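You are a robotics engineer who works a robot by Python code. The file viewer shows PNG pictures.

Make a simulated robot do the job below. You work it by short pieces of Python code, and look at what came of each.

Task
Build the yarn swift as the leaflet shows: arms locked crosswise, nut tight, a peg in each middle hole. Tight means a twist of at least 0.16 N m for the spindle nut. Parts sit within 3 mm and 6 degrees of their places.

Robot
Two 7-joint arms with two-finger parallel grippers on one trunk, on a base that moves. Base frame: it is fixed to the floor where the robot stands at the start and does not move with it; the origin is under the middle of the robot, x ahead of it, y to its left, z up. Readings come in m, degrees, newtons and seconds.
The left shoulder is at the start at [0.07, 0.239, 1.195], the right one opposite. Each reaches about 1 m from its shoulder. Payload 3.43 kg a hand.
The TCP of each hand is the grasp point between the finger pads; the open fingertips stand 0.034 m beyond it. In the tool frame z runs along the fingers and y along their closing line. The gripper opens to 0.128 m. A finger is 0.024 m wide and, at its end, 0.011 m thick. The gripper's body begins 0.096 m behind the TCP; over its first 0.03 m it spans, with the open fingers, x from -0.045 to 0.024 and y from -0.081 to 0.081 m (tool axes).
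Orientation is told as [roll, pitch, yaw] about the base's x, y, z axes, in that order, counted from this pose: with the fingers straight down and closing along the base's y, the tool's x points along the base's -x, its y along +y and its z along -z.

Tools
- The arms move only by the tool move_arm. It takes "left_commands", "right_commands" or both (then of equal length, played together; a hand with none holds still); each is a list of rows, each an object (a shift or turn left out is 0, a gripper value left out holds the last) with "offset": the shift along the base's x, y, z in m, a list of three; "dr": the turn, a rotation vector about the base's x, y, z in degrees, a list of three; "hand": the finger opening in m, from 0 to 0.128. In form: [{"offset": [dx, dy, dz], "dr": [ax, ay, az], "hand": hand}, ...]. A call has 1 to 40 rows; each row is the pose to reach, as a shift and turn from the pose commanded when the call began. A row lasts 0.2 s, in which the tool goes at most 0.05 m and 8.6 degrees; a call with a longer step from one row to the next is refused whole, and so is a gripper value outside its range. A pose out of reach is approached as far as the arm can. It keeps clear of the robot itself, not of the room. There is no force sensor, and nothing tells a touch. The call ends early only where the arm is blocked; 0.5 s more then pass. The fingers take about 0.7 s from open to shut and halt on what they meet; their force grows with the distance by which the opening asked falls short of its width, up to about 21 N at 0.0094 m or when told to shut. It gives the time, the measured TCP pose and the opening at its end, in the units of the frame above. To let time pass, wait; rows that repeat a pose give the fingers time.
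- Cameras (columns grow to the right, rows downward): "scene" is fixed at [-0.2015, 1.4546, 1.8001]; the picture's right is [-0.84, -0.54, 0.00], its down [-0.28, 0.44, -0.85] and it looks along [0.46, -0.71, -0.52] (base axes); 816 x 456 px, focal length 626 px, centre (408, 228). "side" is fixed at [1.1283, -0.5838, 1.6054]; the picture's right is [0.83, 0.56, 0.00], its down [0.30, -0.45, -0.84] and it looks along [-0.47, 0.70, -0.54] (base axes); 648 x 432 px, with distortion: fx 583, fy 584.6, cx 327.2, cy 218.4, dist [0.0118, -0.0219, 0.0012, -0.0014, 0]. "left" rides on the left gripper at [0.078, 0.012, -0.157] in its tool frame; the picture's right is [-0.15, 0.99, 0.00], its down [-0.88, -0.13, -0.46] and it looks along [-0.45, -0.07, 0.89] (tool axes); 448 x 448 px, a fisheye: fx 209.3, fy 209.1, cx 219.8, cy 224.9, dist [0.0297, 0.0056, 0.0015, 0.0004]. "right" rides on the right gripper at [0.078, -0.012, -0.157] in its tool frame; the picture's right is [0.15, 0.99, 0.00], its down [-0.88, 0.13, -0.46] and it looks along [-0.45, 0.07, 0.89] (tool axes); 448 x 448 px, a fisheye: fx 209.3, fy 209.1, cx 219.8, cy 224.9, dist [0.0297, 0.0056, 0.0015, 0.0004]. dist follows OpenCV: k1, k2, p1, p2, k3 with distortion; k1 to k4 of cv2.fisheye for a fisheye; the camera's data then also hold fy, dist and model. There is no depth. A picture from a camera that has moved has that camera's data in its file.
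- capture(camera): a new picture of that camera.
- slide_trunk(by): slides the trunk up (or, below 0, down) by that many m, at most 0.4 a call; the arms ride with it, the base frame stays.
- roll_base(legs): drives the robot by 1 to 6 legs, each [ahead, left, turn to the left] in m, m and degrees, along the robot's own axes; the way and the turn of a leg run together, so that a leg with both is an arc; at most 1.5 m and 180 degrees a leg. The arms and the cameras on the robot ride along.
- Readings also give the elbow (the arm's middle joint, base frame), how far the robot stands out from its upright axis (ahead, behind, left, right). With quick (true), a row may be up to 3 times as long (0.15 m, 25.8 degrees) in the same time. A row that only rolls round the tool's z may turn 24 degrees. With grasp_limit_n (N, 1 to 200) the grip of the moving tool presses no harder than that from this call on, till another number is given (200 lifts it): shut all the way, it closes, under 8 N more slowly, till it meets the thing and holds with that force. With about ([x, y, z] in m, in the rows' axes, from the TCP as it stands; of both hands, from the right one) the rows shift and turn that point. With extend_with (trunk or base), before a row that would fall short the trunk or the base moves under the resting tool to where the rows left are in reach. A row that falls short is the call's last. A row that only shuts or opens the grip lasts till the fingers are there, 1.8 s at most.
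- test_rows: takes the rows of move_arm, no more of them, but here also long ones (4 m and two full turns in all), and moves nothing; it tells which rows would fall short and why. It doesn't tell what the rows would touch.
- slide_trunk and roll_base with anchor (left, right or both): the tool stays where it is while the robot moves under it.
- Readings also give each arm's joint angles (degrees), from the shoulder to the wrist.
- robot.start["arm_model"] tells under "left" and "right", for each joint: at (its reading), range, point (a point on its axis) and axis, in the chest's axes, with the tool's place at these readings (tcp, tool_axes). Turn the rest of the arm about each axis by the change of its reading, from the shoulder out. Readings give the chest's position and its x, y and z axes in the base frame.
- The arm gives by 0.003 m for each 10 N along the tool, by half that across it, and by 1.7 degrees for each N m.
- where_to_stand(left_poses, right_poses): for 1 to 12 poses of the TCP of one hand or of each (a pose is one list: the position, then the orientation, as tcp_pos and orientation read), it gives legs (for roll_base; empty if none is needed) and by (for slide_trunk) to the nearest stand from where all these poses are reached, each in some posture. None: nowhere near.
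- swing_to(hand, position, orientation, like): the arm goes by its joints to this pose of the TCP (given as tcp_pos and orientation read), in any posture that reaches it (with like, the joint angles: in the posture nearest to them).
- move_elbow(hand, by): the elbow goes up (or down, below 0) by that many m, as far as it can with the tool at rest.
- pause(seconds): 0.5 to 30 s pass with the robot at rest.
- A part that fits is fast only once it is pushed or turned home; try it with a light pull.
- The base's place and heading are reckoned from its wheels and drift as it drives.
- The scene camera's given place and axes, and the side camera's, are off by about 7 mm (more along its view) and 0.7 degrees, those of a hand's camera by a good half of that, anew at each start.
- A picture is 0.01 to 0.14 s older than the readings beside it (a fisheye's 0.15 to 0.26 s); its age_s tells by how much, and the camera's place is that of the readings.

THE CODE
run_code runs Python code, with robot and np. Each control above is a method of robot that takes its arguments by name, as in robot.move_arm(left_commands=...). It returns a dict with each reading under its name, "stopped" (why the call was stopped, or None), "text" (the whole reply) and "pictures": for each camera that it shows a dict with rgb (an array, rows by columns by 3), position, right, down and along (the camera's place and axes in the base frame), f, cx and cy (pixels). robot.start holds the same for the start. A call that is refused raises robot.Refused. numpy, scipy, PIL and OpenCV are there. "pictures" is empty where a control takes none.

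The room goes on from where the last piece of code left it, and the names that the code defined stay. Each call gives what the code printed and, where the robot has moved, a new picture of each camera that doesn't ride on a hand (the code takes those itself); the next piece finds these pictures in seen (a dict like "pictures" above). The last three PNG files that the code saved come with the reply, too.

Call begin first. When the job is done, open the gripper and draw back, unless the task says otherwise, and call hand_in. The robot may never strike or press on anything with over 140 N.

Request:
begin()

```text
The code runs in /workdir/runs/start0.
time_s: 0.0
left_tcp_pos: [0.5221, 0.456, 1.1051]
left_orientation: [0.0, 0.0, 0.0]
left_opening: 0.1279
left_joint angles: [-29.7, 121.9, 30.6, 105.8, 115.6, -79.8, 29.9]
left_elbow: [0.2173, 0.5962, 1.3911]
right_tcp_pos: [0.443, -0.0055, 1.1028]
right_orientation: [-0.1, 0.2, 0.0]
right_opening: 0.1276
right_joint angles: [94.9, 16.1, -70.8, 117.9, -75.9, 105.7, -75.5]
right_elbow: [0.4877, -0.3319, 1.2419]
trunk travel left (down, up): [-0.675, 0.265]
robot x, y, heading: [-0.0027, -0.0016, 0.2]
stands out: [0.576, 0.299, 0.683, 0.4]
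chest position: [0.0043, 0.0022, 1.1943]
chest axes: [[1.0, 0.0, -0.0037], [0.0, 1.0, -0.0016], [0.0037, 0.0016, 1.0]]
at 0 s; pictures: scene, side
```

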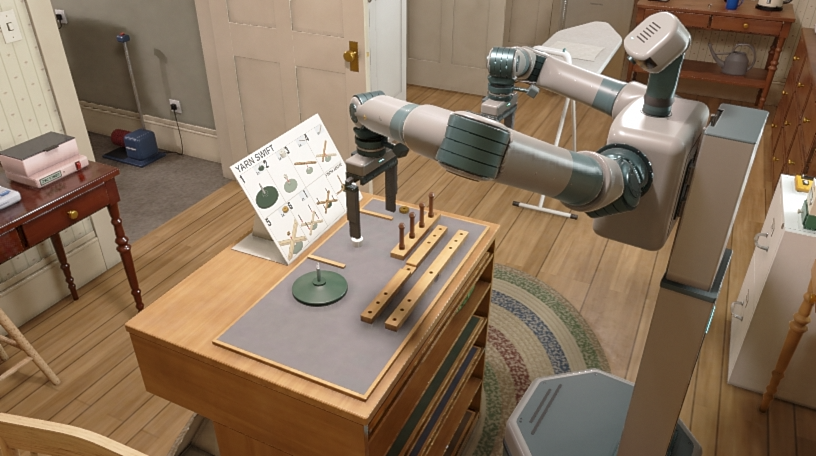

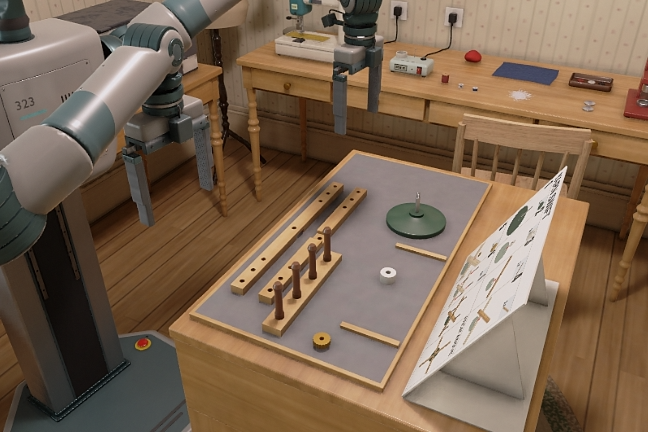

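```python
from PIL import Image
import cv2, json
print(robot.start.keys())
print(robot.start["arm_model"])
def save(p,name,s=1):
    im=Image.fromarray(np.asarray(p['rgb']).astype(np.uint8))
    if s!=1: im=im.resize((int(im.width*s),int(im.height*s)),Image.LANCZOS)
    im.save(name)
L=robot.capture(camera='left'); R=robot.capture(camera='right')
print(L['text'])
for k,v in L['pictures']['left'].items():
    if k!='rgb': print(k,v)
save(L['pictures']['left'],'l.png',2); save(R['pictures']['right'],'r.png',2)
sc=robot.start['pictures']['scene']
Image.fromarray(sc['rgb']).crop((210,100,510,400)).resize((1200,1200),Image.LANCZOS).save('sc.png')
```

```text
dict_keys(['stopped', 'text', 'time_s', 'left_tcp_pos', 'left_orientation', 'left_opening', 'left_joint angles', 'left_elbow', 'right_tcp_pos', 'right_orientation', 'right_opening', 'right_joint angles', 'right_elbow', 'trunk travel left (down, up)', 'robot x, y, heading', 'stands out', 'chest position', 'chest axes', 'pictures', 'arm_model'])
{'left': {'at': [-29.73, 121.91, 30.58, 105.79, 115.61, -79.79, 29.9], 'range': [[-66.0, 170.0], [-23.0, 147.0], [-147.0, 147.0], [2.0, 144.0], [-164.0, 164.0], [-115.0, 115.0], [-172.0, 172.0]], 'point': [[0.0656, 0.1614, 0.0009], [0.0656, 0.2376, 0.001], [0.0991, 0.3466, 0.0603], [0.2086, 0.5921, 0.197], [0.3174, 0.5636, 0.1925], [0.513, 0.4516, 0.153], [0.5134, 0.4517, 0.098]], 'axis': [[0.0, -1.0, -0.0016], [0.8702, 0.0008, -0.4927], [-0.2604, -0.8481, -0.4614], [0.0827, 0.4565, -0.8859], [-0.8547, 0.4896, 0.1725], [-0.4978, -0.8673, -0.0054], [-0.0068, -0.0023, 1.0]], 'slides': [False, False, False, False, False, False, False], 'tcp': [0.5146, 0.4521, -0.083], 'tool_axes': [[-1.0, -0.0007, -0.0068], [-0.0007, 1.0, 0.0023], [0.0068, 0.0023, -1.0]]}, 'right': {'at': [94.95, 16.09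, -70.85, 117.89, -75.92, 105.67, -75.48], 'range': [[-66.0, 170.0], [-23.0, 147.0], [-147.0, 147.0], [2.0, 144.0], [-164.0, 164.0], [-115.0, 115.0], [-172.0, 172.0]], 'point': [[0.0656, -0.1652, 0.0003], [0.0656, -0.2413, 0.0002], [0.1886, -0.277, 0.0113], [0.4831, -0.3305, 0.0485], [0.488, -0.2243, 0.0855], [0.4323, -0.0111, 0.1475], [0.4327, -0.011, 0.0925]], 'axis': [[0.0, -1.0, -0.0016], [0.0899, 0.0016, -0.9959], [0.9569, -0.2773, 0.086], [-0.1755, -0.3167, 0.9321], [-0.2433, 0.9314, 0.2707], [-0.968, -0.251, -0.0065], [0.0061, 0.0022, -1.0]], 'slides': [False, False, False, False, False, False, False], 'tcp': [0.4338, -0.0106, -0.0885], 'tool_axes': [[-1.0, -0.0002, -0.0061], [-0.0002, 1.0, 0.0022], [0.0061, 0.0022, -1.0]]}}
taken
position [0.4454 0.4663 1.2635]
right [ 0.1465  0.9892 -0.001 ]
down [ 0.8805 -0.1299  0.4559]
along [ 0.4509 -0.0678 -0.89  ]
f 209.3
cx 219.8
cy 224.9
fy 209.1
dist [0.0297 0.0056 0.0015 0.0004]
model fisheye
age_s 0.235
at 0 s; pictures: l.png, r.png, sc.png
```

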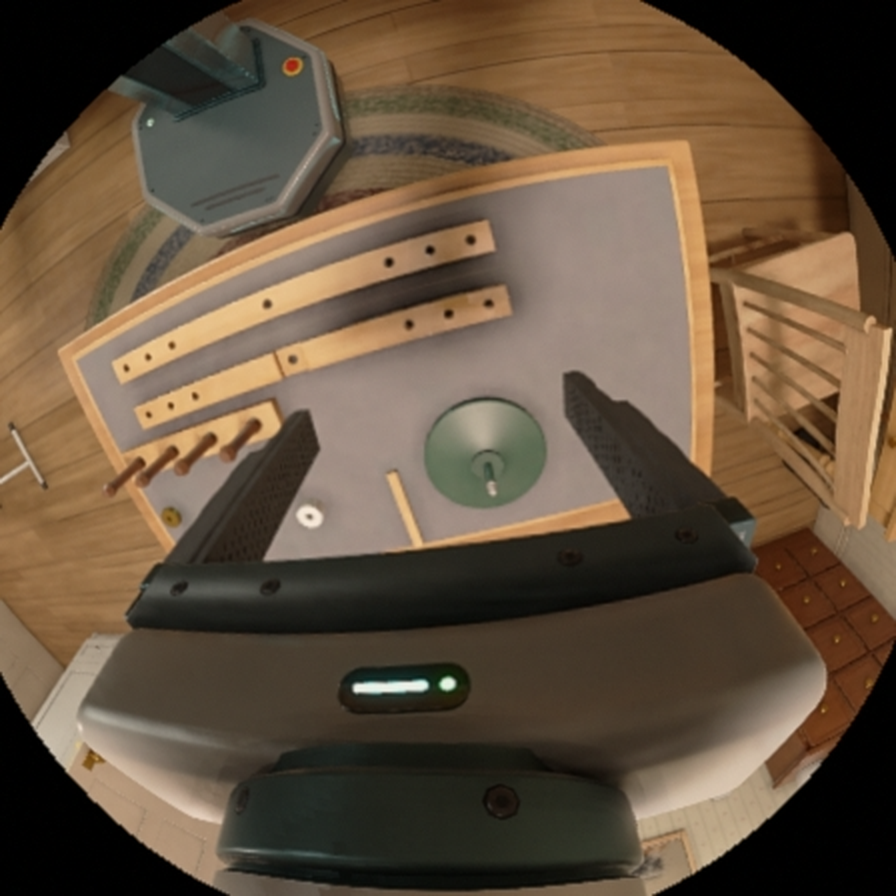

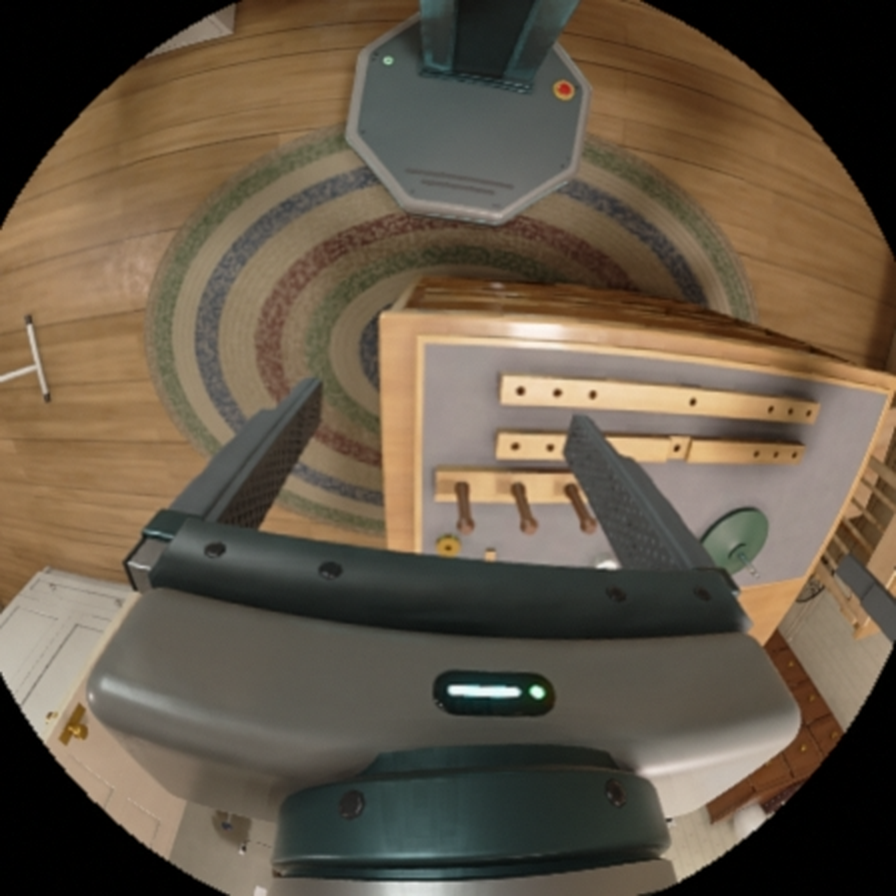

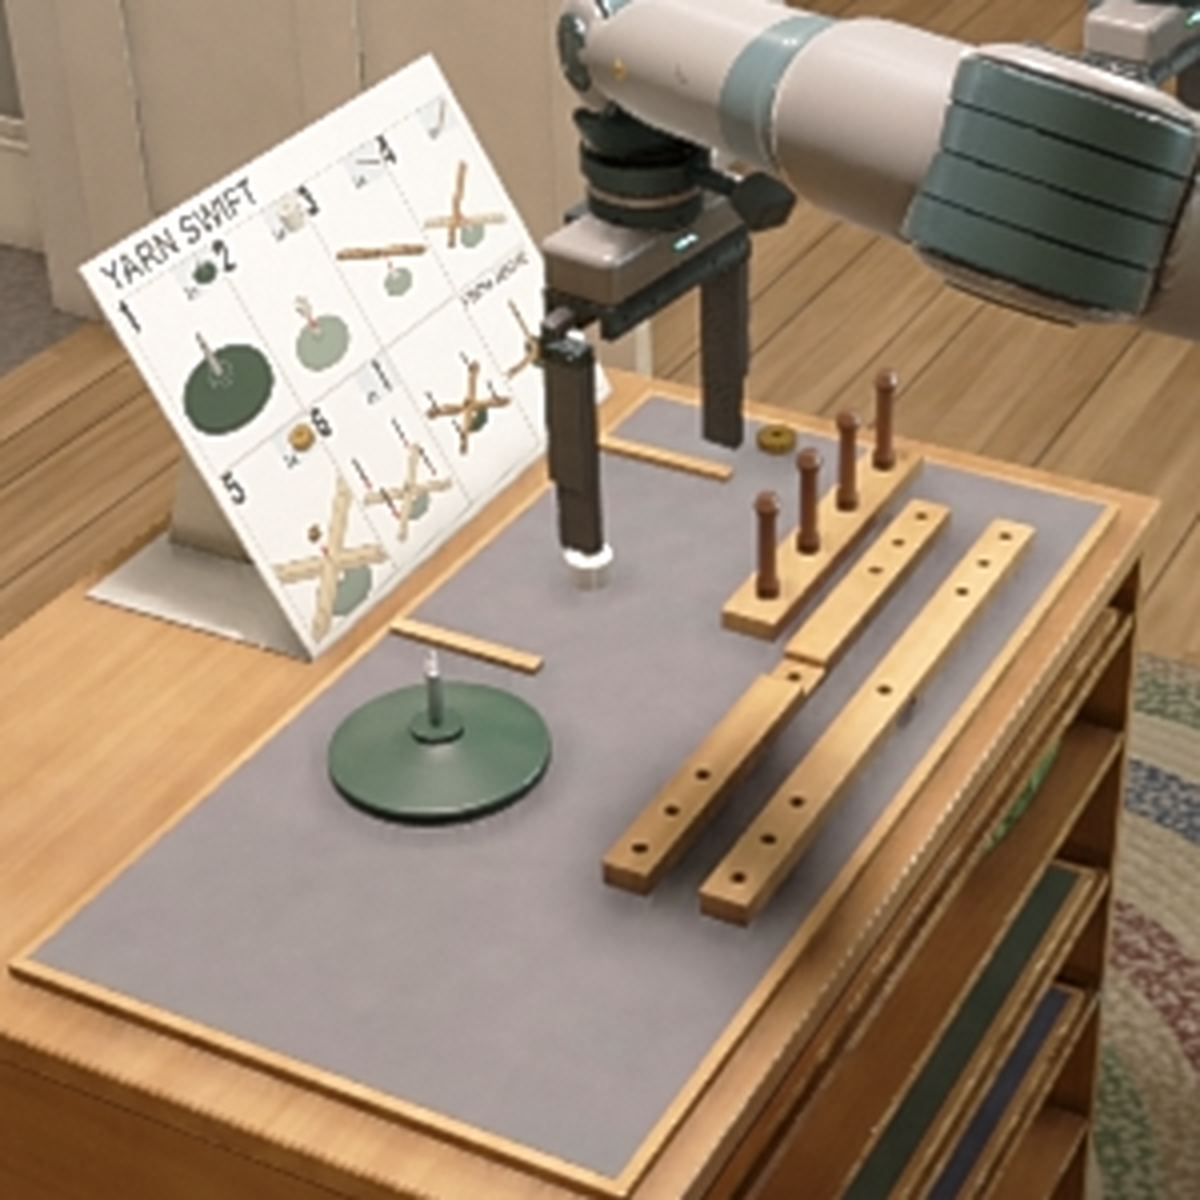

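```python
from scipy.spatial.transform import Rotation as Rot
from scipy.optimize import least_squares
np.set_printoptions(precision=4,suppress=True,linewidth=160)
def camR(p): return np.array([p['right'],p['down'],p['along']],float).T
def Kof(p): return np.array([[p['f'],0,p['cx']],[0,p.get('fy',p['f']),p['cy']],[0,0,1.]])
def ray(p,uv):
    uv=np.array(uv,float).reshape(-1,1,2)
    if p.get('model')=='fisheye':
        x=(uv[:,0,0]-p['cx'])/p['f']; y=(uv[:,0,1]-p['cy'])/p['fy']
        td=np.hypot(x,y); k=np.array(p['dist']); t=td.copy()
        for _ in range(20): t=td/(1+k[0]*t**2+k[1]*t**4+k[2]*t**6+k[3]*t**8)
        s=np.sin(t)/np.maximum(td,1e-9)
        d=np.stack([x*s,y*s,np.cos(t)],1)
    else:
        n=cv2.undistortPoints(uv,Kof(p),np.array(p.get('dist',[0,0,0,0,0]),float))[:,0]
        d=np.c_[n,np.ones(len(n))]
    d=d@camR(p).T
    return d/np.linalg.norm(d,axis=1,keepdims=True)
def proj(p,X):
    X=np.array(X,float).reshape(-1,3)
    c=(X-np.array(p['position']))@np.linalg.inv(camR(p)).T
    if p.get('model')=='fisheye':
        r=np.hypot(c[:,0],c[:,1]); t=np.arctan2(r,c[:,2]); k=np.array(p['dist'])
        td=t*(1+k[0]*t**2+k[1]*t**4+k[2]*t**6+k[3]*t**8)
        s=td/np.maximum(r,1e-12)
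        return np.stack([p['cx']+p['f']*c[:,0]*s,p['cy']+p['fy']*c[:,1]*s],1)
    return cv2.projectPoints(c.reshape(-1,1,3),np.zeros(3),np.zeros(3),Kof(p),np.array(p.get('dist',[0,0,0,0,0]),float))[0][:,0]
def tri(obs):
    A=np.zeros((3,3));b=np.zeros(3)
    for p,uv in obs:
        d=ray(p,uv)[0];M=np.eye(3)-np.outer(d,d);A+=M;b+=M@np.array(p['position'])
    X=np.linalg.solve(A,b)
    return X,[float(np.round(np.linalg.norm(proj(p,X)[0]-np.array(uv)),2)) for p,uv in obs]
def onz(p,uv,z):
    d=ray(p,uv);o=np.array(p['position']);return o+d*((z-o[2])/d[:,2:3])
sc=robot.start['pictures']['scene']; sd=robot.start['pictures']['side']
l0=L['pictures']['left']; r0=R['pictures']['right']
print({k:v for k,v in sd.items() if k!='rgb'})
print({k:v for k,v in sc.items() if k!='rgb'})
print('spindle top',tri([(sc,(318,263)),(sd,(418,194)),(l0,(246,245))]))
print('washer',tri([(sc,(357,240)),(sd,(388,272)),(l0,(154.5,258))]))
print('nut',tri([(sc,(404,208.5)),(sd,(322,338)),(l0,(85,258)),(r0,(224,273))]))
print('arm near hole c',tri([(sc,(431,272)),(l0,(133.5,152)),(r0,(346,200.5))]))
print('arm far hole c',tri([(sc,(408,269)),(l0,(146,179.5)),(r0,(339,223.5))]))
print('tray corner',tri([(sc,(213,342)),(sd,(492,183))]))
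print('leaflet top L',tri([(sc,(229,167)),(sd,(566,167))]))
print('leaflet bot L',tri([(sc,(288,265)),(sd,(468,255))]))
print('leaflet bot R',onz(sd,(403,396),0.78))
Image.fromarray(sd['rgb']).crop((160,130,600,432)).resize((1320,906),Image.LANCZOS).save('sd.png')
```

```text
{'position': array([ 1.1283, -0.5838,  1.6054]), 'right': array([0.8311, 0.5562, 0.    ]), 'down': array([ 0.302 , -0.4513, -0.8397]), 'along': array([-0.467 ,  0.6979, -0.543 ]), 'f': 583.0, 'cx': 327.2, 'cy': 218.4, 'fy': 584.6, 'dist': array([ 0.0118, -0.0219,  0.0012, -0.0014,  0.    ]), 'model': 'radial', 'age_s': 0.087}
{'position': array([-0.2015,  1.4546,  1.8001]), 'right': array([-0.839 , -0.5441,  0.    ]), 'down': array([-0.2848,  0.4392, -0.8521]), 'along': array([ 0.4636, -0.7149, -0.5234]), 'f': 626.4, 'cx': 408.0, 'cy': 228.0, 'age_s': 0.072}
spindle top (array([0.6691, 0.4948, 0.9205]), [6.45, 4.81, 5.4])
washer (array([0.7143, 0.2767, 0.8589]), [6.61, 4.88, 5.03])
nut (array([0.7045, 0.0491, 0.851 ]), [5.92, 5.87, 1.99, 2.34])
arm near hole c (array([0.4682, 0.2936, 0.8475]), [3.97, 4.65, 1.14])
arm far hole c (array([0.5322, 0.304 , 0.8389]), [4.25, 5.14, 1.46])
tray corner (array([0.7427, 0.7953, 0.8408]), [2.76, 2.36])
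leaflet top L (array([0.964 , 0.4877, 1.0907]), [2.92, 4.08])
leaflet bot L (array([0.813 , 0.4675, 0.8328]), [3.2, 3.88])
leaflet bot R [[0.8516 0.0716 0.78  ]]
at 0 s; pictures: sd.png
```

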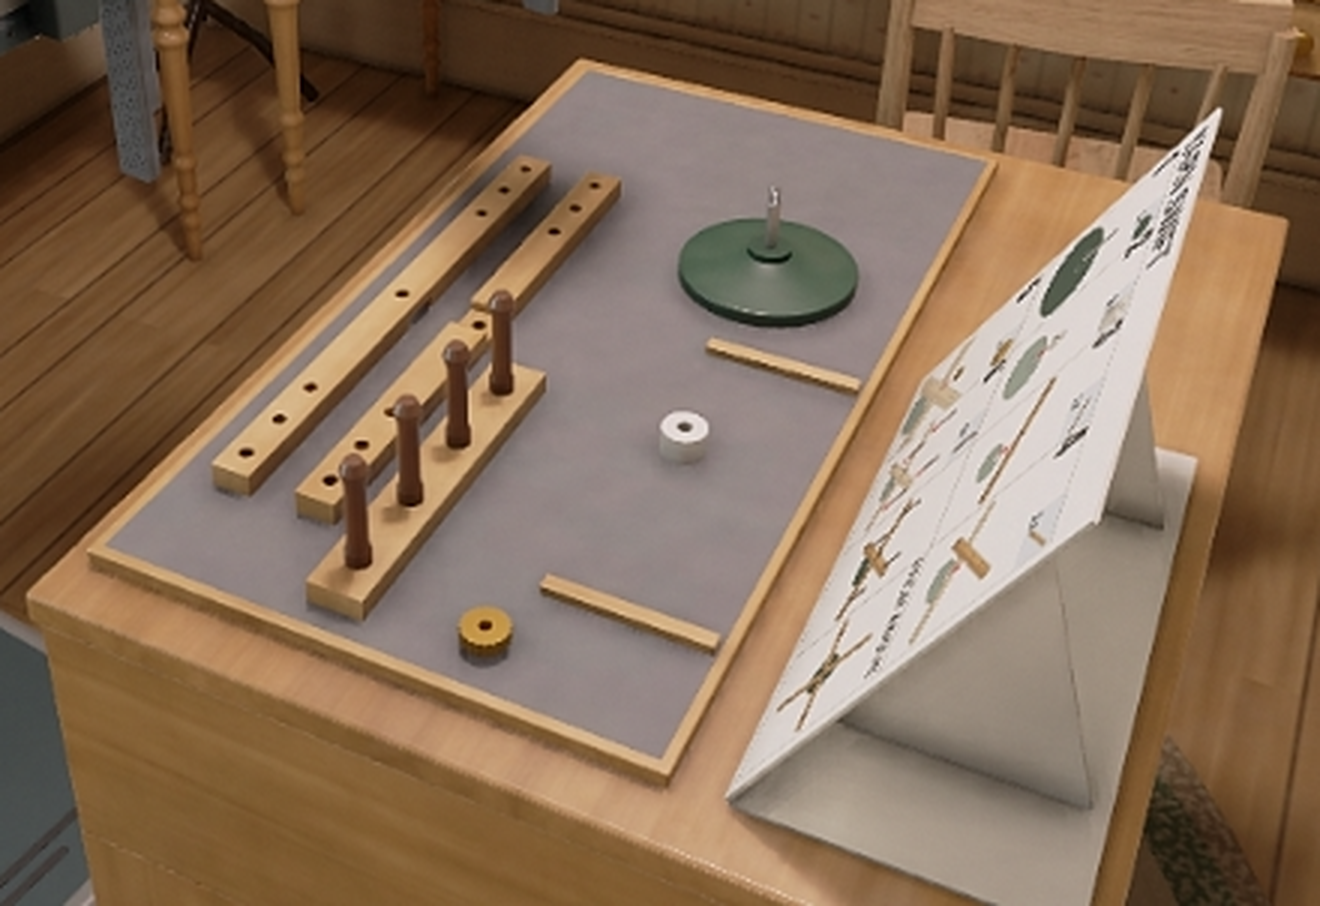

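```python
R0=np.diag([-1.,1,-1])
def Rof(o): return Rot.from_euler('xyz',o,degrees=True).as_matrix()@R0
def oof(Rm): return Rot.from_matrix(Rm@R0.T).as_euler('xyz',degrees=True)
state={'last':robot.start}
cmd={h:[np.array(robot.start[h+'_tcp_pos'],float),Rof(robot.start[h+'_orientation'])] for h in('left','right')}
def meas(h,r=None):
    r=r or state['last']; return np.array(r[h+'_tcp_pos'],float),Rof(r[h+'_orientation'])
def resync(h): cmd[h]=list(meas(h))
def mkrows(h,pos,Rm,hand=None,step=0.04,astep=7.5,hold=0,nmin=1):
    p0,Rc=cmd[h]
    d=np.array(pos,float)-p0; rv=Rot.from_matrix(Rm@Rc.T).as_rotvec(degrees=True)
    n=max(nmin,int(np.ceil(max(np.linalg.norm(d)/step,np.linalg.norm(rv)/astep))))
    rows=[]
    for i in list(range(1,n+1))+[n]*hold:
        r={'offset':(d*i/n).tolist(),'dr':(rv*i/n).tolist()}
        if hand is not None: r['hand']=hand
        rows.append(r)
    return rows
def show(h,r=None):
    r=r or state['last']
    print(h,'t',r['time_s'],'pos',r[h+'_tcp_pos'],'ori',r[h+'_orientation'],'open',r[h+'_opening'],'err mm',np.round((np.array(r[h+'_tcp_pos'])-cmd[h][0])*1000,1),'stopped',r['stopped'])
def go(h,pos=None,ori=None,hand=None,step=0.04,astep=7.5,hold=0,d=None,quiet=False,**kw):
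    if pos is None: pos=cmd[h][0].copy()
    pos=np.array(pos,float)
    if d is not None: pos=pos+np.array(d,float)
    Rm=cmd[h][1] if ori is None else (Rof(ori) if np.ndim(ori)==1 else ori)
    rows=mkrows(h,pos,Rm,hand,step,astep,hold)
    assert len(rows)<=40,len(rows)
    r=robot.move_arm(**{h+'_commands':rows},**kw)
    state['last']=r
    cmd[h]=[pos,Rm]
    if not quiet or r['stopped']: show(h)
    if r['stopped']:
        print(r['text']); resync(h)
    return r
def test(h,pos,ori):
    r=robot.test_rows(**{h+'_commands':mkrows(h,pos,Rof(ori))}); print(r['text'])
shots=[]
def cap(h,name=None,s=2):
    r=robot.capture(camera=h); p=r['pictures'][h]
    if h in('left','right'):
        p['tcp'],p['Rt']=meas(h); p['hand']=h; p['open']=state['last'][h+'_opening']
    p['id']=len(shots); shots.append(p)
    if name: save(p,name,s)
    return p
def rect(p,target,fov=60,size=900,up=(0,0,1)):
    o=np.array(p['position']);z=np.array(target)-o;z/=np.linalg.norm(z)
    x=np.cross(z,up);x/=np.linalg.norm(x);y=np.cross(z,x)
    f=size/2/np.tan(np.radians(fov/2))
    u,v=np.meshgrid(np.arange(size)-size/2,np.arange(size)-size/2)
    D=u[...,None]*x+v[...,None]*y+f*z
    m=proj(p,o+D.reshape(-1,3)/f).reshape(size,size,2).astype(np.float32)
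    return cv2.remap(np.asarray(p['rgb']),m[...,0],m[...,1],cv2.INTER_CUBIC)
test('left',[0.76,0.32,1.08],[0,-55,0])
```

```text
every row is in reach
at 0 s; pictures: scene, side
```

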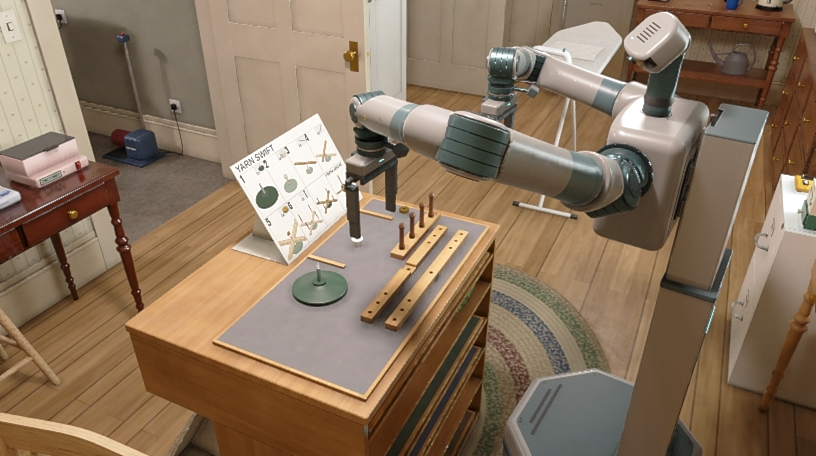

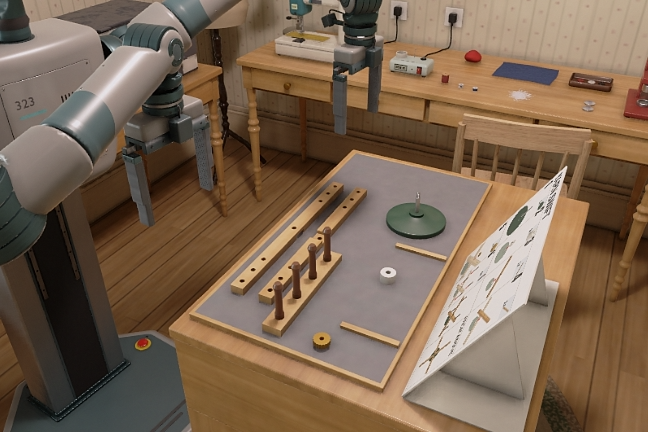

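```python
l0['tcp'],l0['Rt']=meas('left'); l0['hand']='left'; r0['tcp'],r0['Rt']=meas('right'); r0['hand']='right'
go('left',[0.78,0.30,1.09],[0,-62,0])
p=cap('left','l.png')
Image.fromarray(rect(p,[0.89,0.29,0.96],75,1200)).save('leaf.png')
```

```text
left t 3.0 pos [0.7801, 0.2996, 1.0922] ori [-0.2, -62.0, 0.2] open 0.1279 err mm [ 0.1 -0.4  2.2] stopped None
at 3 s; pictures: scene, side, l.png, leaf.png
```

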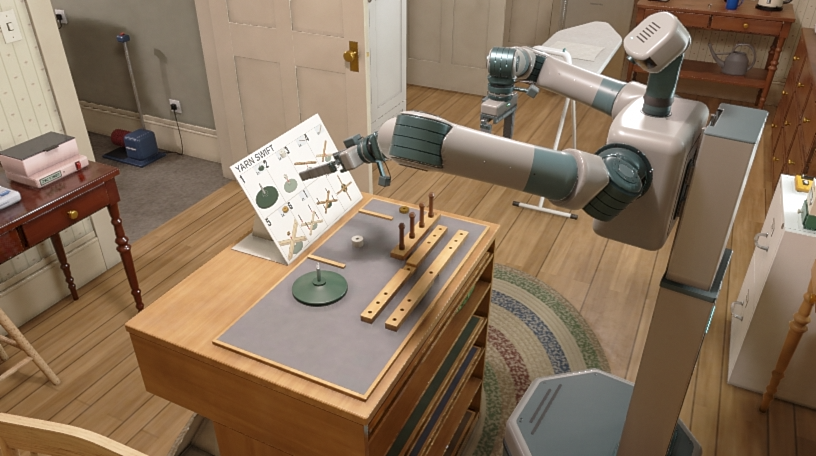

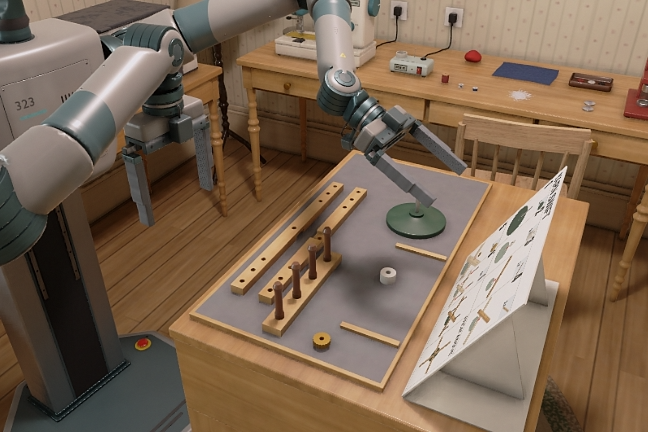

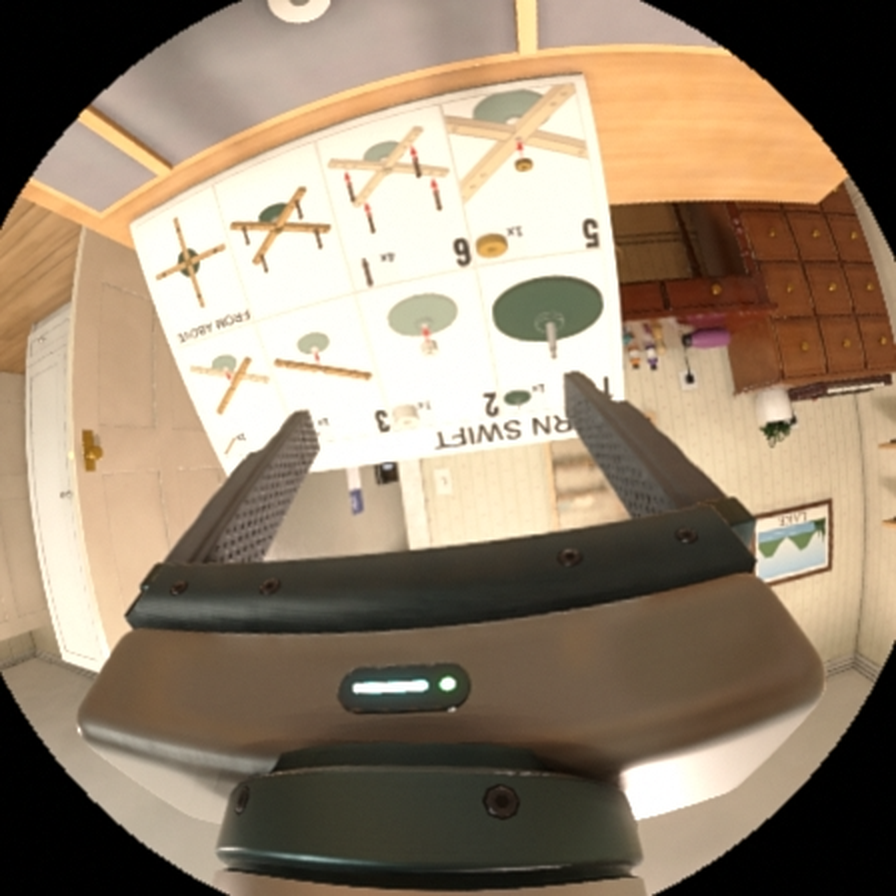

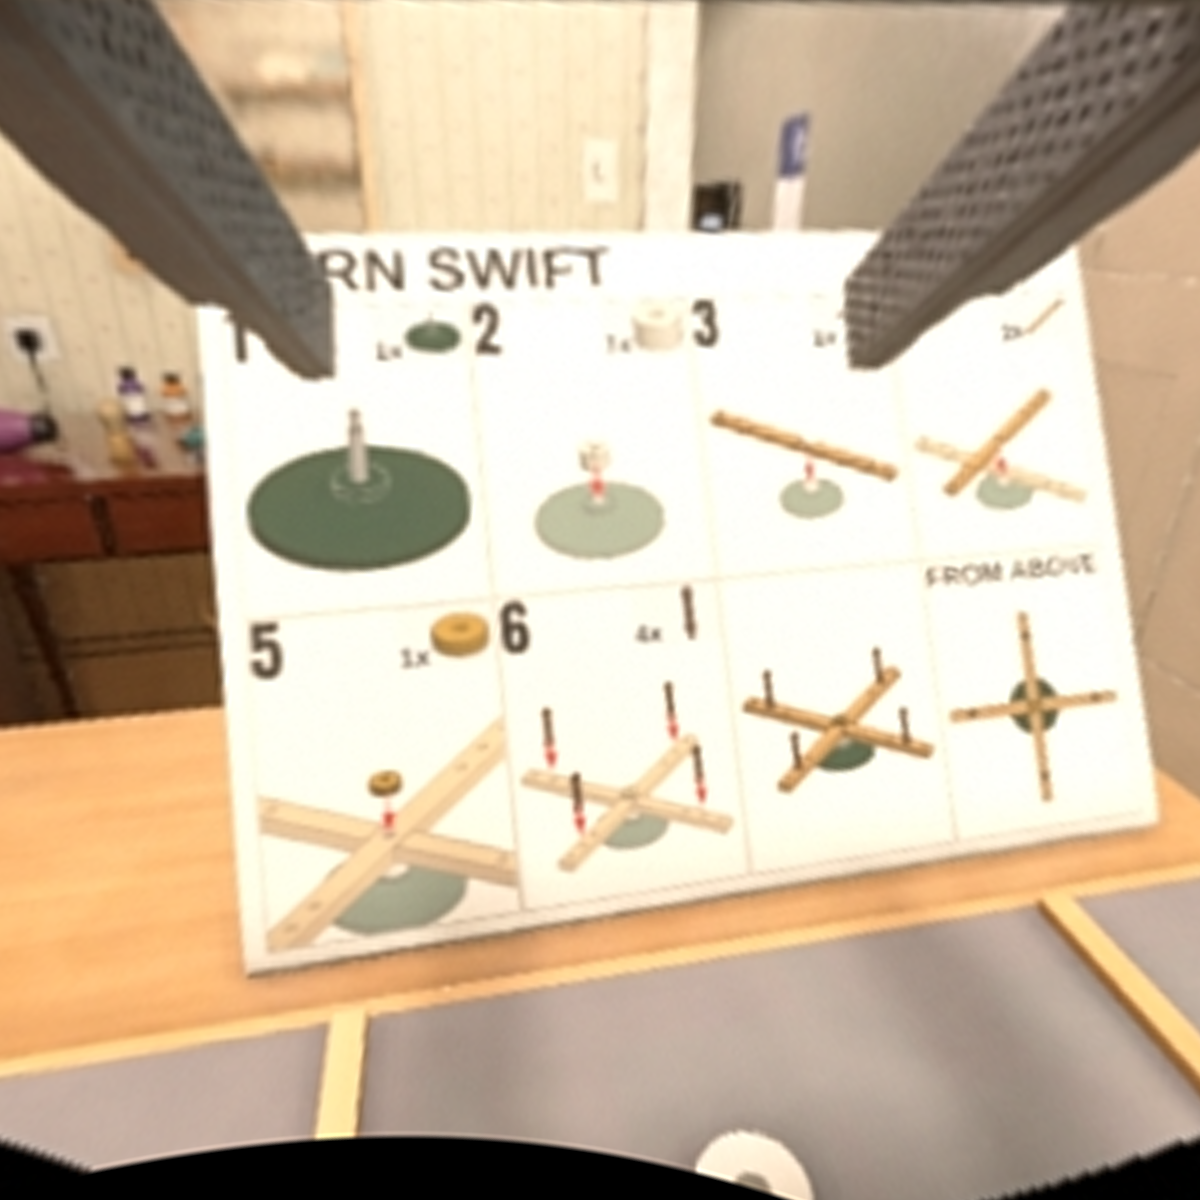

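```python
go('left',[0.86,0.22,1.10],[0,-62,5])
p=cap('left','l.png')
Image.fromarray(rect(p,[0.93,0.21,0.99],60,1200)).save('leaf.png')
```

```text
left t 4.2 pos [0.8445, 0.2344, 1.1014] ori [-0.1, -62.0, 4.0] open 0.1279 err mm [-15.5  14.4   1.4] stopped None
at 4 s; pictures: scene, side, l.png, leaf.png
```

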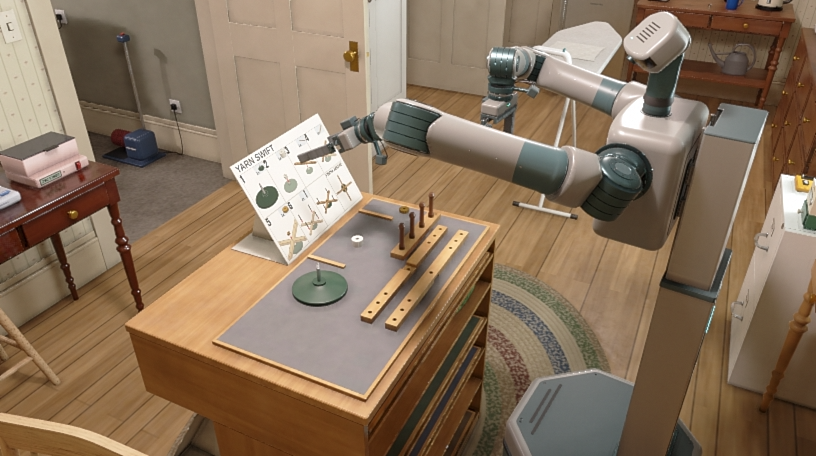

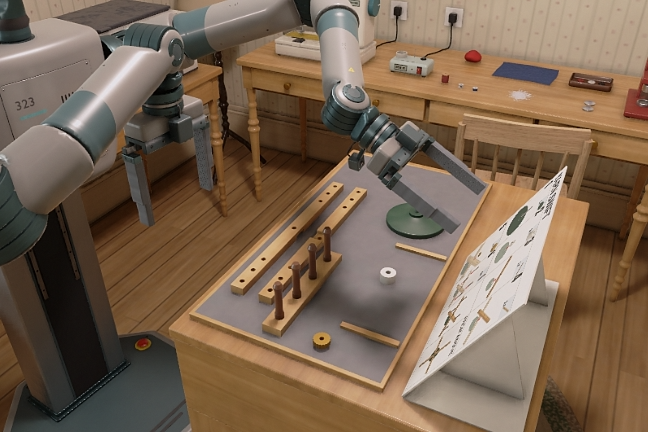

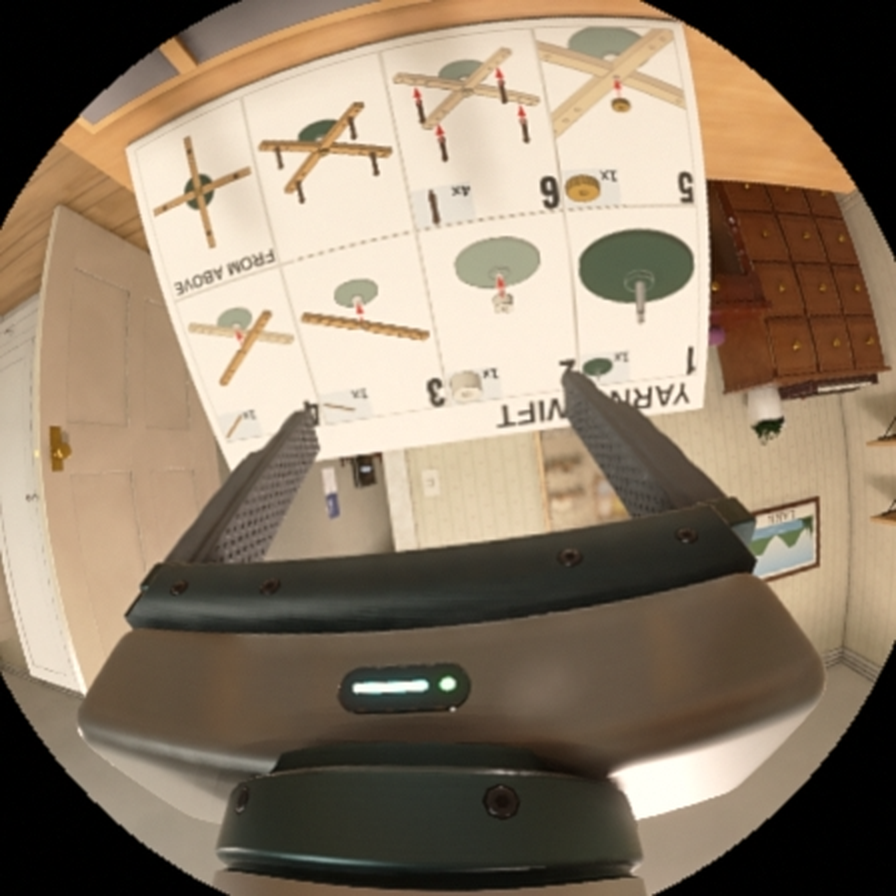

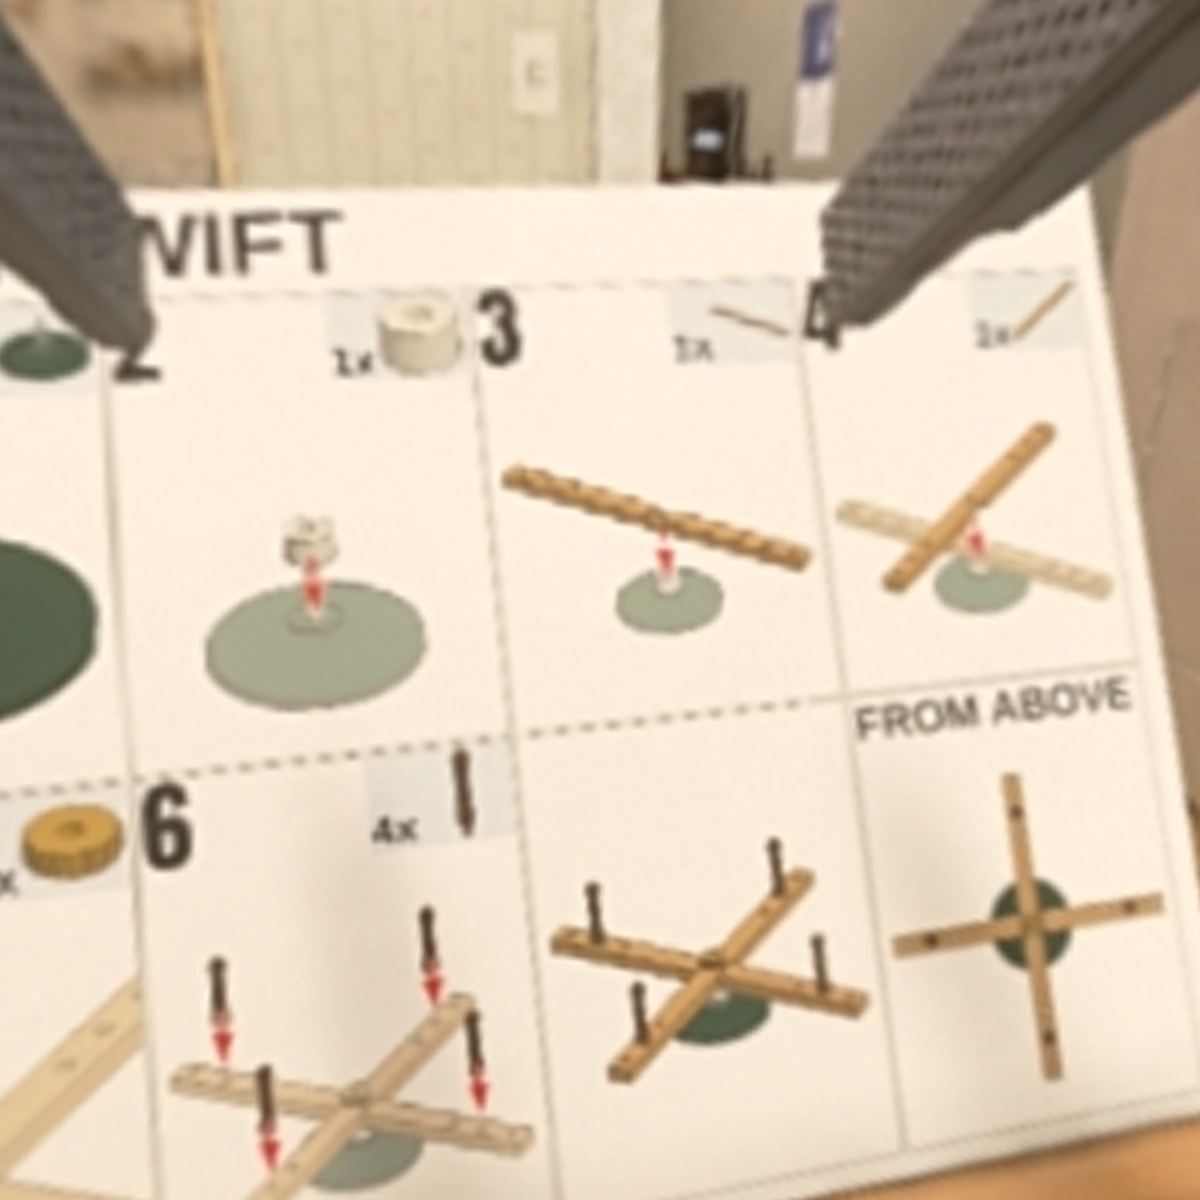

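```python
r=robot.pause(seconds=0.5); state['last']=r; show('left'); print(r['text'])
```

```text
left t 4.7 pos [0.845, 0.2343, 1.1009] ori [-0.1, -62.0, 4.1] open 0.1279 err mm [-15.   14.3   0.9] stopped None
time_s: 4.7
left_tcp_pos: [0.845, 0.2343, 1.1009]
left_orientation: [-0.1, -62.0, 4.1]
left_opening: 0.1279
left_joint angles: [-66.1, 146.3, 55.6, 96.5, 37.7, -51.8, 96.5]
left_elbow: [0.4162, 0.4548, 1.3292]
right_tcp_pos: [0.4429, -0.0058, 1.1028]
right_orientation: [-0.1, 0.2, 0.0]
right_opening: 0.1276
right_joint angles: [95.0, 16.0, -70.9, 117.9, -75.8, 105.7, -75.3]
right_elbow: [0.4886, -0.3251, 1.2417]
trunk travel left (down, up): [-0.675, 0.265]
robot x, y, heading: [-0.0027, -0.0016, 0.2]
stands out: [0.885, 0.299, 0.543, 0.4]
chest position: [0.0057, 0.0012, 1.1947]
chest axes: [[1.0, -0.0001, -0.0045], [0.0001, 1.0, -0.0009], [0.0045, 0.0009, 1.0]]
at 5 s; pictures: scene, side
```

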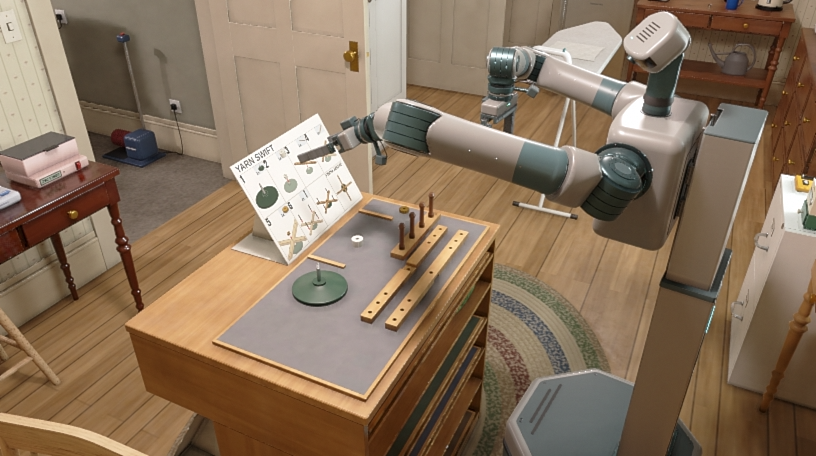

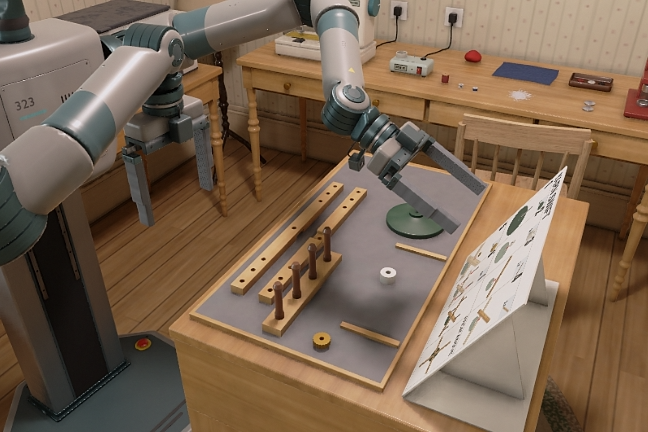

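```python
resync('left')
go('left',[0.62,0.42,1.10],[0,0,0])
print(state['last']['left_joint angles'])
AM=robot.start['arm_model']
def fk(h,q,full=False):
    m=AM[h]; Rm=np.eye(3); t=np.zeros(3); pts=[]
    for i in range(7):
        a=np.array(m['axis'][i]);a=a/np.linalg.norm(a); p=np.array(m['point'][i])
        pts.append(Rm@p+t)
        Ri=Rot.from_rotvec(a*np.radians(q[i]-m['at'][i])).as_matrix()
        t=t+Rm@(p-Ri@p); Rm=Rm@Ri
    P=Rm@np.array(m['tcp'])+t; Rt=Rm@np.array(m['tool_axes']).T
    c=np.array(state['last']['chest position']); C=np.array(state['last']['chest axes']).T
    if full: return c+C@P,C@Rt,np.array([c+C@x for x in pts])
    return c+C@P,C@Rt
def ik(h,pos,Rm,q0,wc=0.002):
    rg=np.array(AM[h]['range']);mid=rg.mean(1);half=(rg[:,1]-rg[:,0])/2
    def f(q):
        P,Rt=fk(h,q)
        return np.r_[(P-pos)*10,Rot.from_matrix(Rt@Rm.T).as_rotvec()*3,wc*((q-mid)/half)**3*5]
    s=least_squares(f,np.clip(q0,rg[:,0]+1,rg[:,1]-1),bounds=(rg[:,0],rg[:,1]),max_nfev=80)
    return s.x,np.linalg.norm(s.fun[:6])
print(fk('left',state['last']['left_joint angles'])[0])
rng=np.random.default_rng(0)
for h,P in(('left',[0.67,0.49,0.95]),('left',[0.52,0.30,0.87]),('left',[0.70,0.05,0.87])):
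    sols=[]
    rg=np.array(AM[h]['range'])
    for k in range(14):
        q,e=ik(h,np.array(P),Rof([0,0,0]),rng.uniform(rg[:,0],rg[:,1]))
        if e<0.01 and not any(np.abs(q-s).max()<15 for s in sols): sols.append(q)
    print(h,P)
    for q in sols: print(np.round(q),'elbow',fk(h,q,True)[2][3])
```

```text
left t 6.9 pos [0.6163, 0.4212, 1.0995] ori [-0.7, -0.2, 0.0] open 0.1279 err mm [-3.7  1.2 -0.5] stopped None
[-48.9, 129.0, 48.2, 90.8, 114.8, -82.0, 28.9]
[0.6122 0.4185 1.1026]
left [0.67, 0.49, 0.95]
[ 104.   -7.  115.   75. -110.  -72.  -62.] elbow [0.4907 0.2199 1.2821]
[  92.   55.  -95.   75.  -88.   87. -160.] elbow [0.3424 0.5722 1.2007]
[ 82.  55. -77.  75.  84. -95.  19.] elbow [0.3424 0.5707 1.163 ]
[105.  -6. 117.  75.  68.  70. 119.] elbow [0.4894 0.2234 1.289 ]
left [0.52, 0.3, 0.87]
[ 80.  56. -91. 117.  80. -84.  61.] elbow [0.3313 0.5777 1.1471]
[  84.   56.  -97.  117.  -98.   81. -118.] elbow [0.3351 0.5768 1.165 ]
[118. -22. 147. 117.  81.  40. 103.] elbow [0.4387 0.0947 1.3621]
left [0.7, 0.05, 0.87]
[ 85.  14. -96.  71.  88. -82.  57.] elbow [0.492  0.3122 1.1545]
[  87.   14. -100.   71.  -89.   79. -123.] elbow [0.4936 0.31   1.1698]
at 7 s; pictures: scene, side
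```

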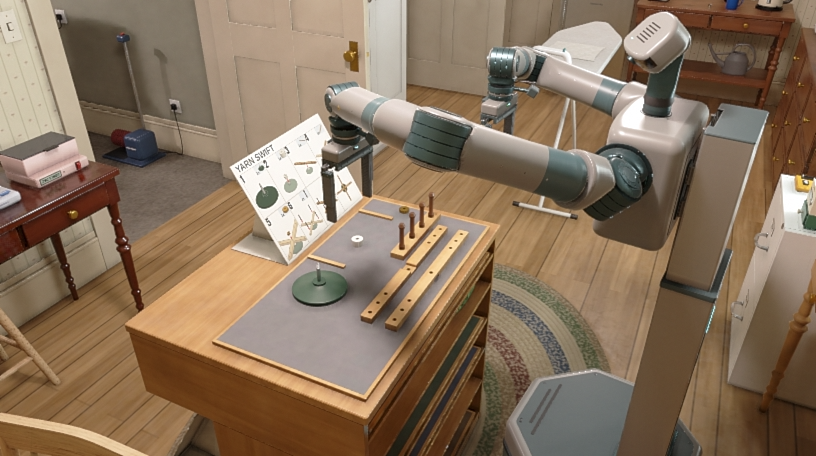

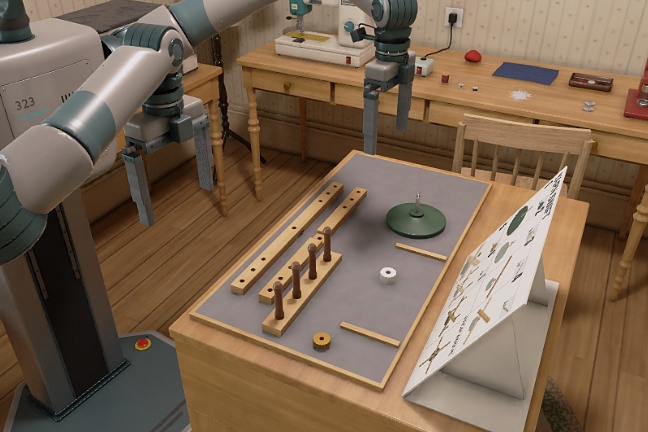

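```python
resync('left')
go('left',[0.55,0.52,1.15],[0,0,0])
q,e=ik('left',np.array([0.55,0.52,1.15]),Rof([0,0,0]),np.array([82,55,-77,75,84,-95,19.]));print(q,e)
try:
    r=robot.swing_to(hand='left',position=[0.55,0.52,1.15],orientation=[0,0,0],like=q.tolist()); state['last']=r; print(r['text'])
    cmd['left']=[np.array([0.55,0.52,1.15]),Rof([0,0,0])]
except robot.Refused as ex: print('refused',ex)
```

```text
left t 9.0 pos [0.5499, 0.5197, 1.1504] ori [0.6, 0.3, -0.1] open 0.1279 err mm [-0.1 -0.3  0.4] stopped None
[ 122.5725   66.9614 -105.2533   90.6406  102.7356 -104.703    23.6411] 3.1321474577766164e-05
time_s: 17.2
left_tcp_pos: [0.5504, 0.52, 1.1514]
left_orientation: [0.0, -0.1, 0.0]
left_opening: 0.1279
left_joint angles: [119.8, 67.6, -100.3, 91.8, 101.7, -106.7, 24.8]
left_elbow: [0.2429, 0.6253, 1.2821]
right_tcp_pos: [0.4431, -0.0055, 1.1029]
right_orientation: [-0.1, 0.2, 0.0]
right_opening: 0.1276
right_joint angles: [94.8, 16.0, -70.5, 117.8, -75.9, 106.0, -75.4]
right_elbow: [0.487, -0.3272, 1.2427]
trunk travel left (down, up): [-0.675, 0.265]
robot x, y, heading: [-0.0027, -0.0016, 0.2]
stands out: [0.601, 0.299, 0.698, 0.399]
chest position: [0.0048, 0.0014, 1.1948]
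chest axes: [[1.0, 0.0, -0.0038], [0.0, 1.0, -0.0018], [0.0038, 0.0018, 1.0]]
at 17 s; pictures: scene, side
```

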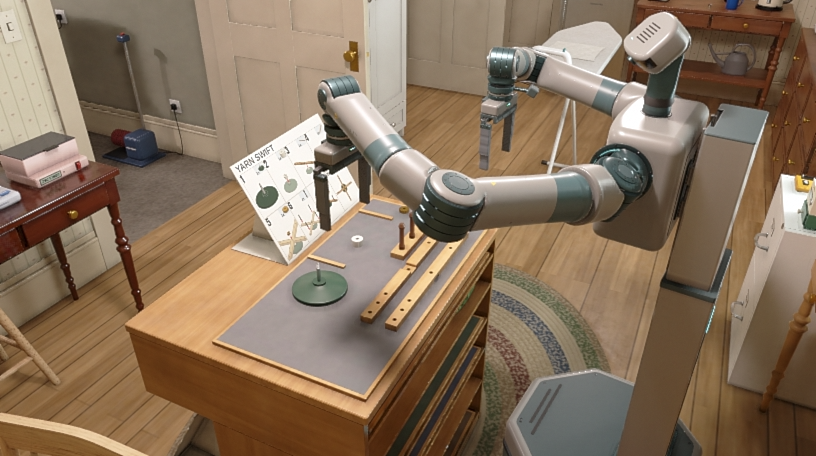

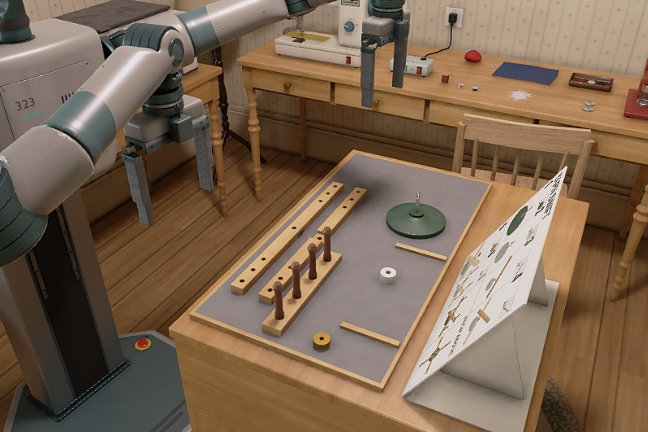

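```python
go('right',[0.42,-0.16,1.10],[0,0,0])
S=[]
poses=[([0.53,0.44,1.02],[0,0,0]),([0.52,0.44,0.93],[0,0,10]),([0.50,0.44,0.93],[0,0,100]),([0.50,0.44,0.93],[0,0,-80]),([0.47,0.44,0.95],[0,0,-165]),([0.52,0.40,0.97],[0,-25,10])]
for P,o in poses:
    if abs(o[2]-oof(cmd['left'][1])[2])>170: go('left',P,[0,0,10],quiet=True)
    go('left',P,o,hold=2); S.append(cap('left')); print(state['last']['left_joint angles'])
def mosaic(ps,name,nc=3,s=1):
    ims=[cv2.resize(np.asarray(p['rgb']) if isinstance(p,dict) else p,None,fx=s,fy=s,interpolation=cv2.INTER_CUBIC) for p in ps]
    while len(ims)%nc: ims.append(np.zeros_like(ims[0]))
    Image.fromarray(np.vstack([np.hstack(ims[i:i+nc]) for i in range(0,len(ims),nc)])).save(name)
mosaic(S,'m.png')
```

```text
right t 19.2 pos [0.4183, -0.1619, 1.1012] ori [0.0, -0.2, -0.1] open 0.1276 err mm [-1.7 -1.9  1.2] stopped None
left t 21.1 pos [0.5288, 0.4393, 1.0212] ori [0.0, -0.1, 0.0] open 0.1279 err mm [-1.2 -0.7  1.2] stopped None
[108.3, 69.1, -103.3, 109.4, 97.1, -91.2, 39.7]
left t 22.3 pos [0.5208, 0.4402, 0.9283] ori [0.1, 0.2, 9.9] open 0.1279 err mm [ 0.8  0.2 -1.7] stopped None
[99.2, 70.2, -106.7, 111.4, 89.9, -81.4, 50.7]
left t 25.1 pos [0.4996, 0.4395, 0.9299] ori [0.1, 0.1, 99.9] open 0.1279 err mm [-0.4 -0.5 -0.1] stopped None
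[96.5, 72.7, -104.1, 115.1, 88.4, -81.9, 142.3]
left t 31.1 pos [0.5007, 0.4385, 0.9299] ori [0.0, 0.0, -80.1] open 0.1279 err mm [ 0.7 -1.5 -0.1] stopped None
[89.2, 72.8, -96.9, 114.8, 86.4, -82.9, -37.8]
left t 33.9 pos [0.4697, 0.4418, 0.949] ori [0.2, -0.2, -165.1] open 0.1279 err mm [-0.3  1.8 -1. ] stopped None
[88.0, 76.6, -92.6, 120.1, 87.4, -86.2, -121.4]
left t 40.6 pos [0.5193, 0.4005, 0.9702] ori [0.0, -24.9, 10.1] open 0.1279 err mm [-0.7  0.5  0.2] stopped None
[78.6, 75.3, -82.5, 132.4, 62.1, -80.0, 69.3]
at 41 s; pictures: scene, side, m.png
```

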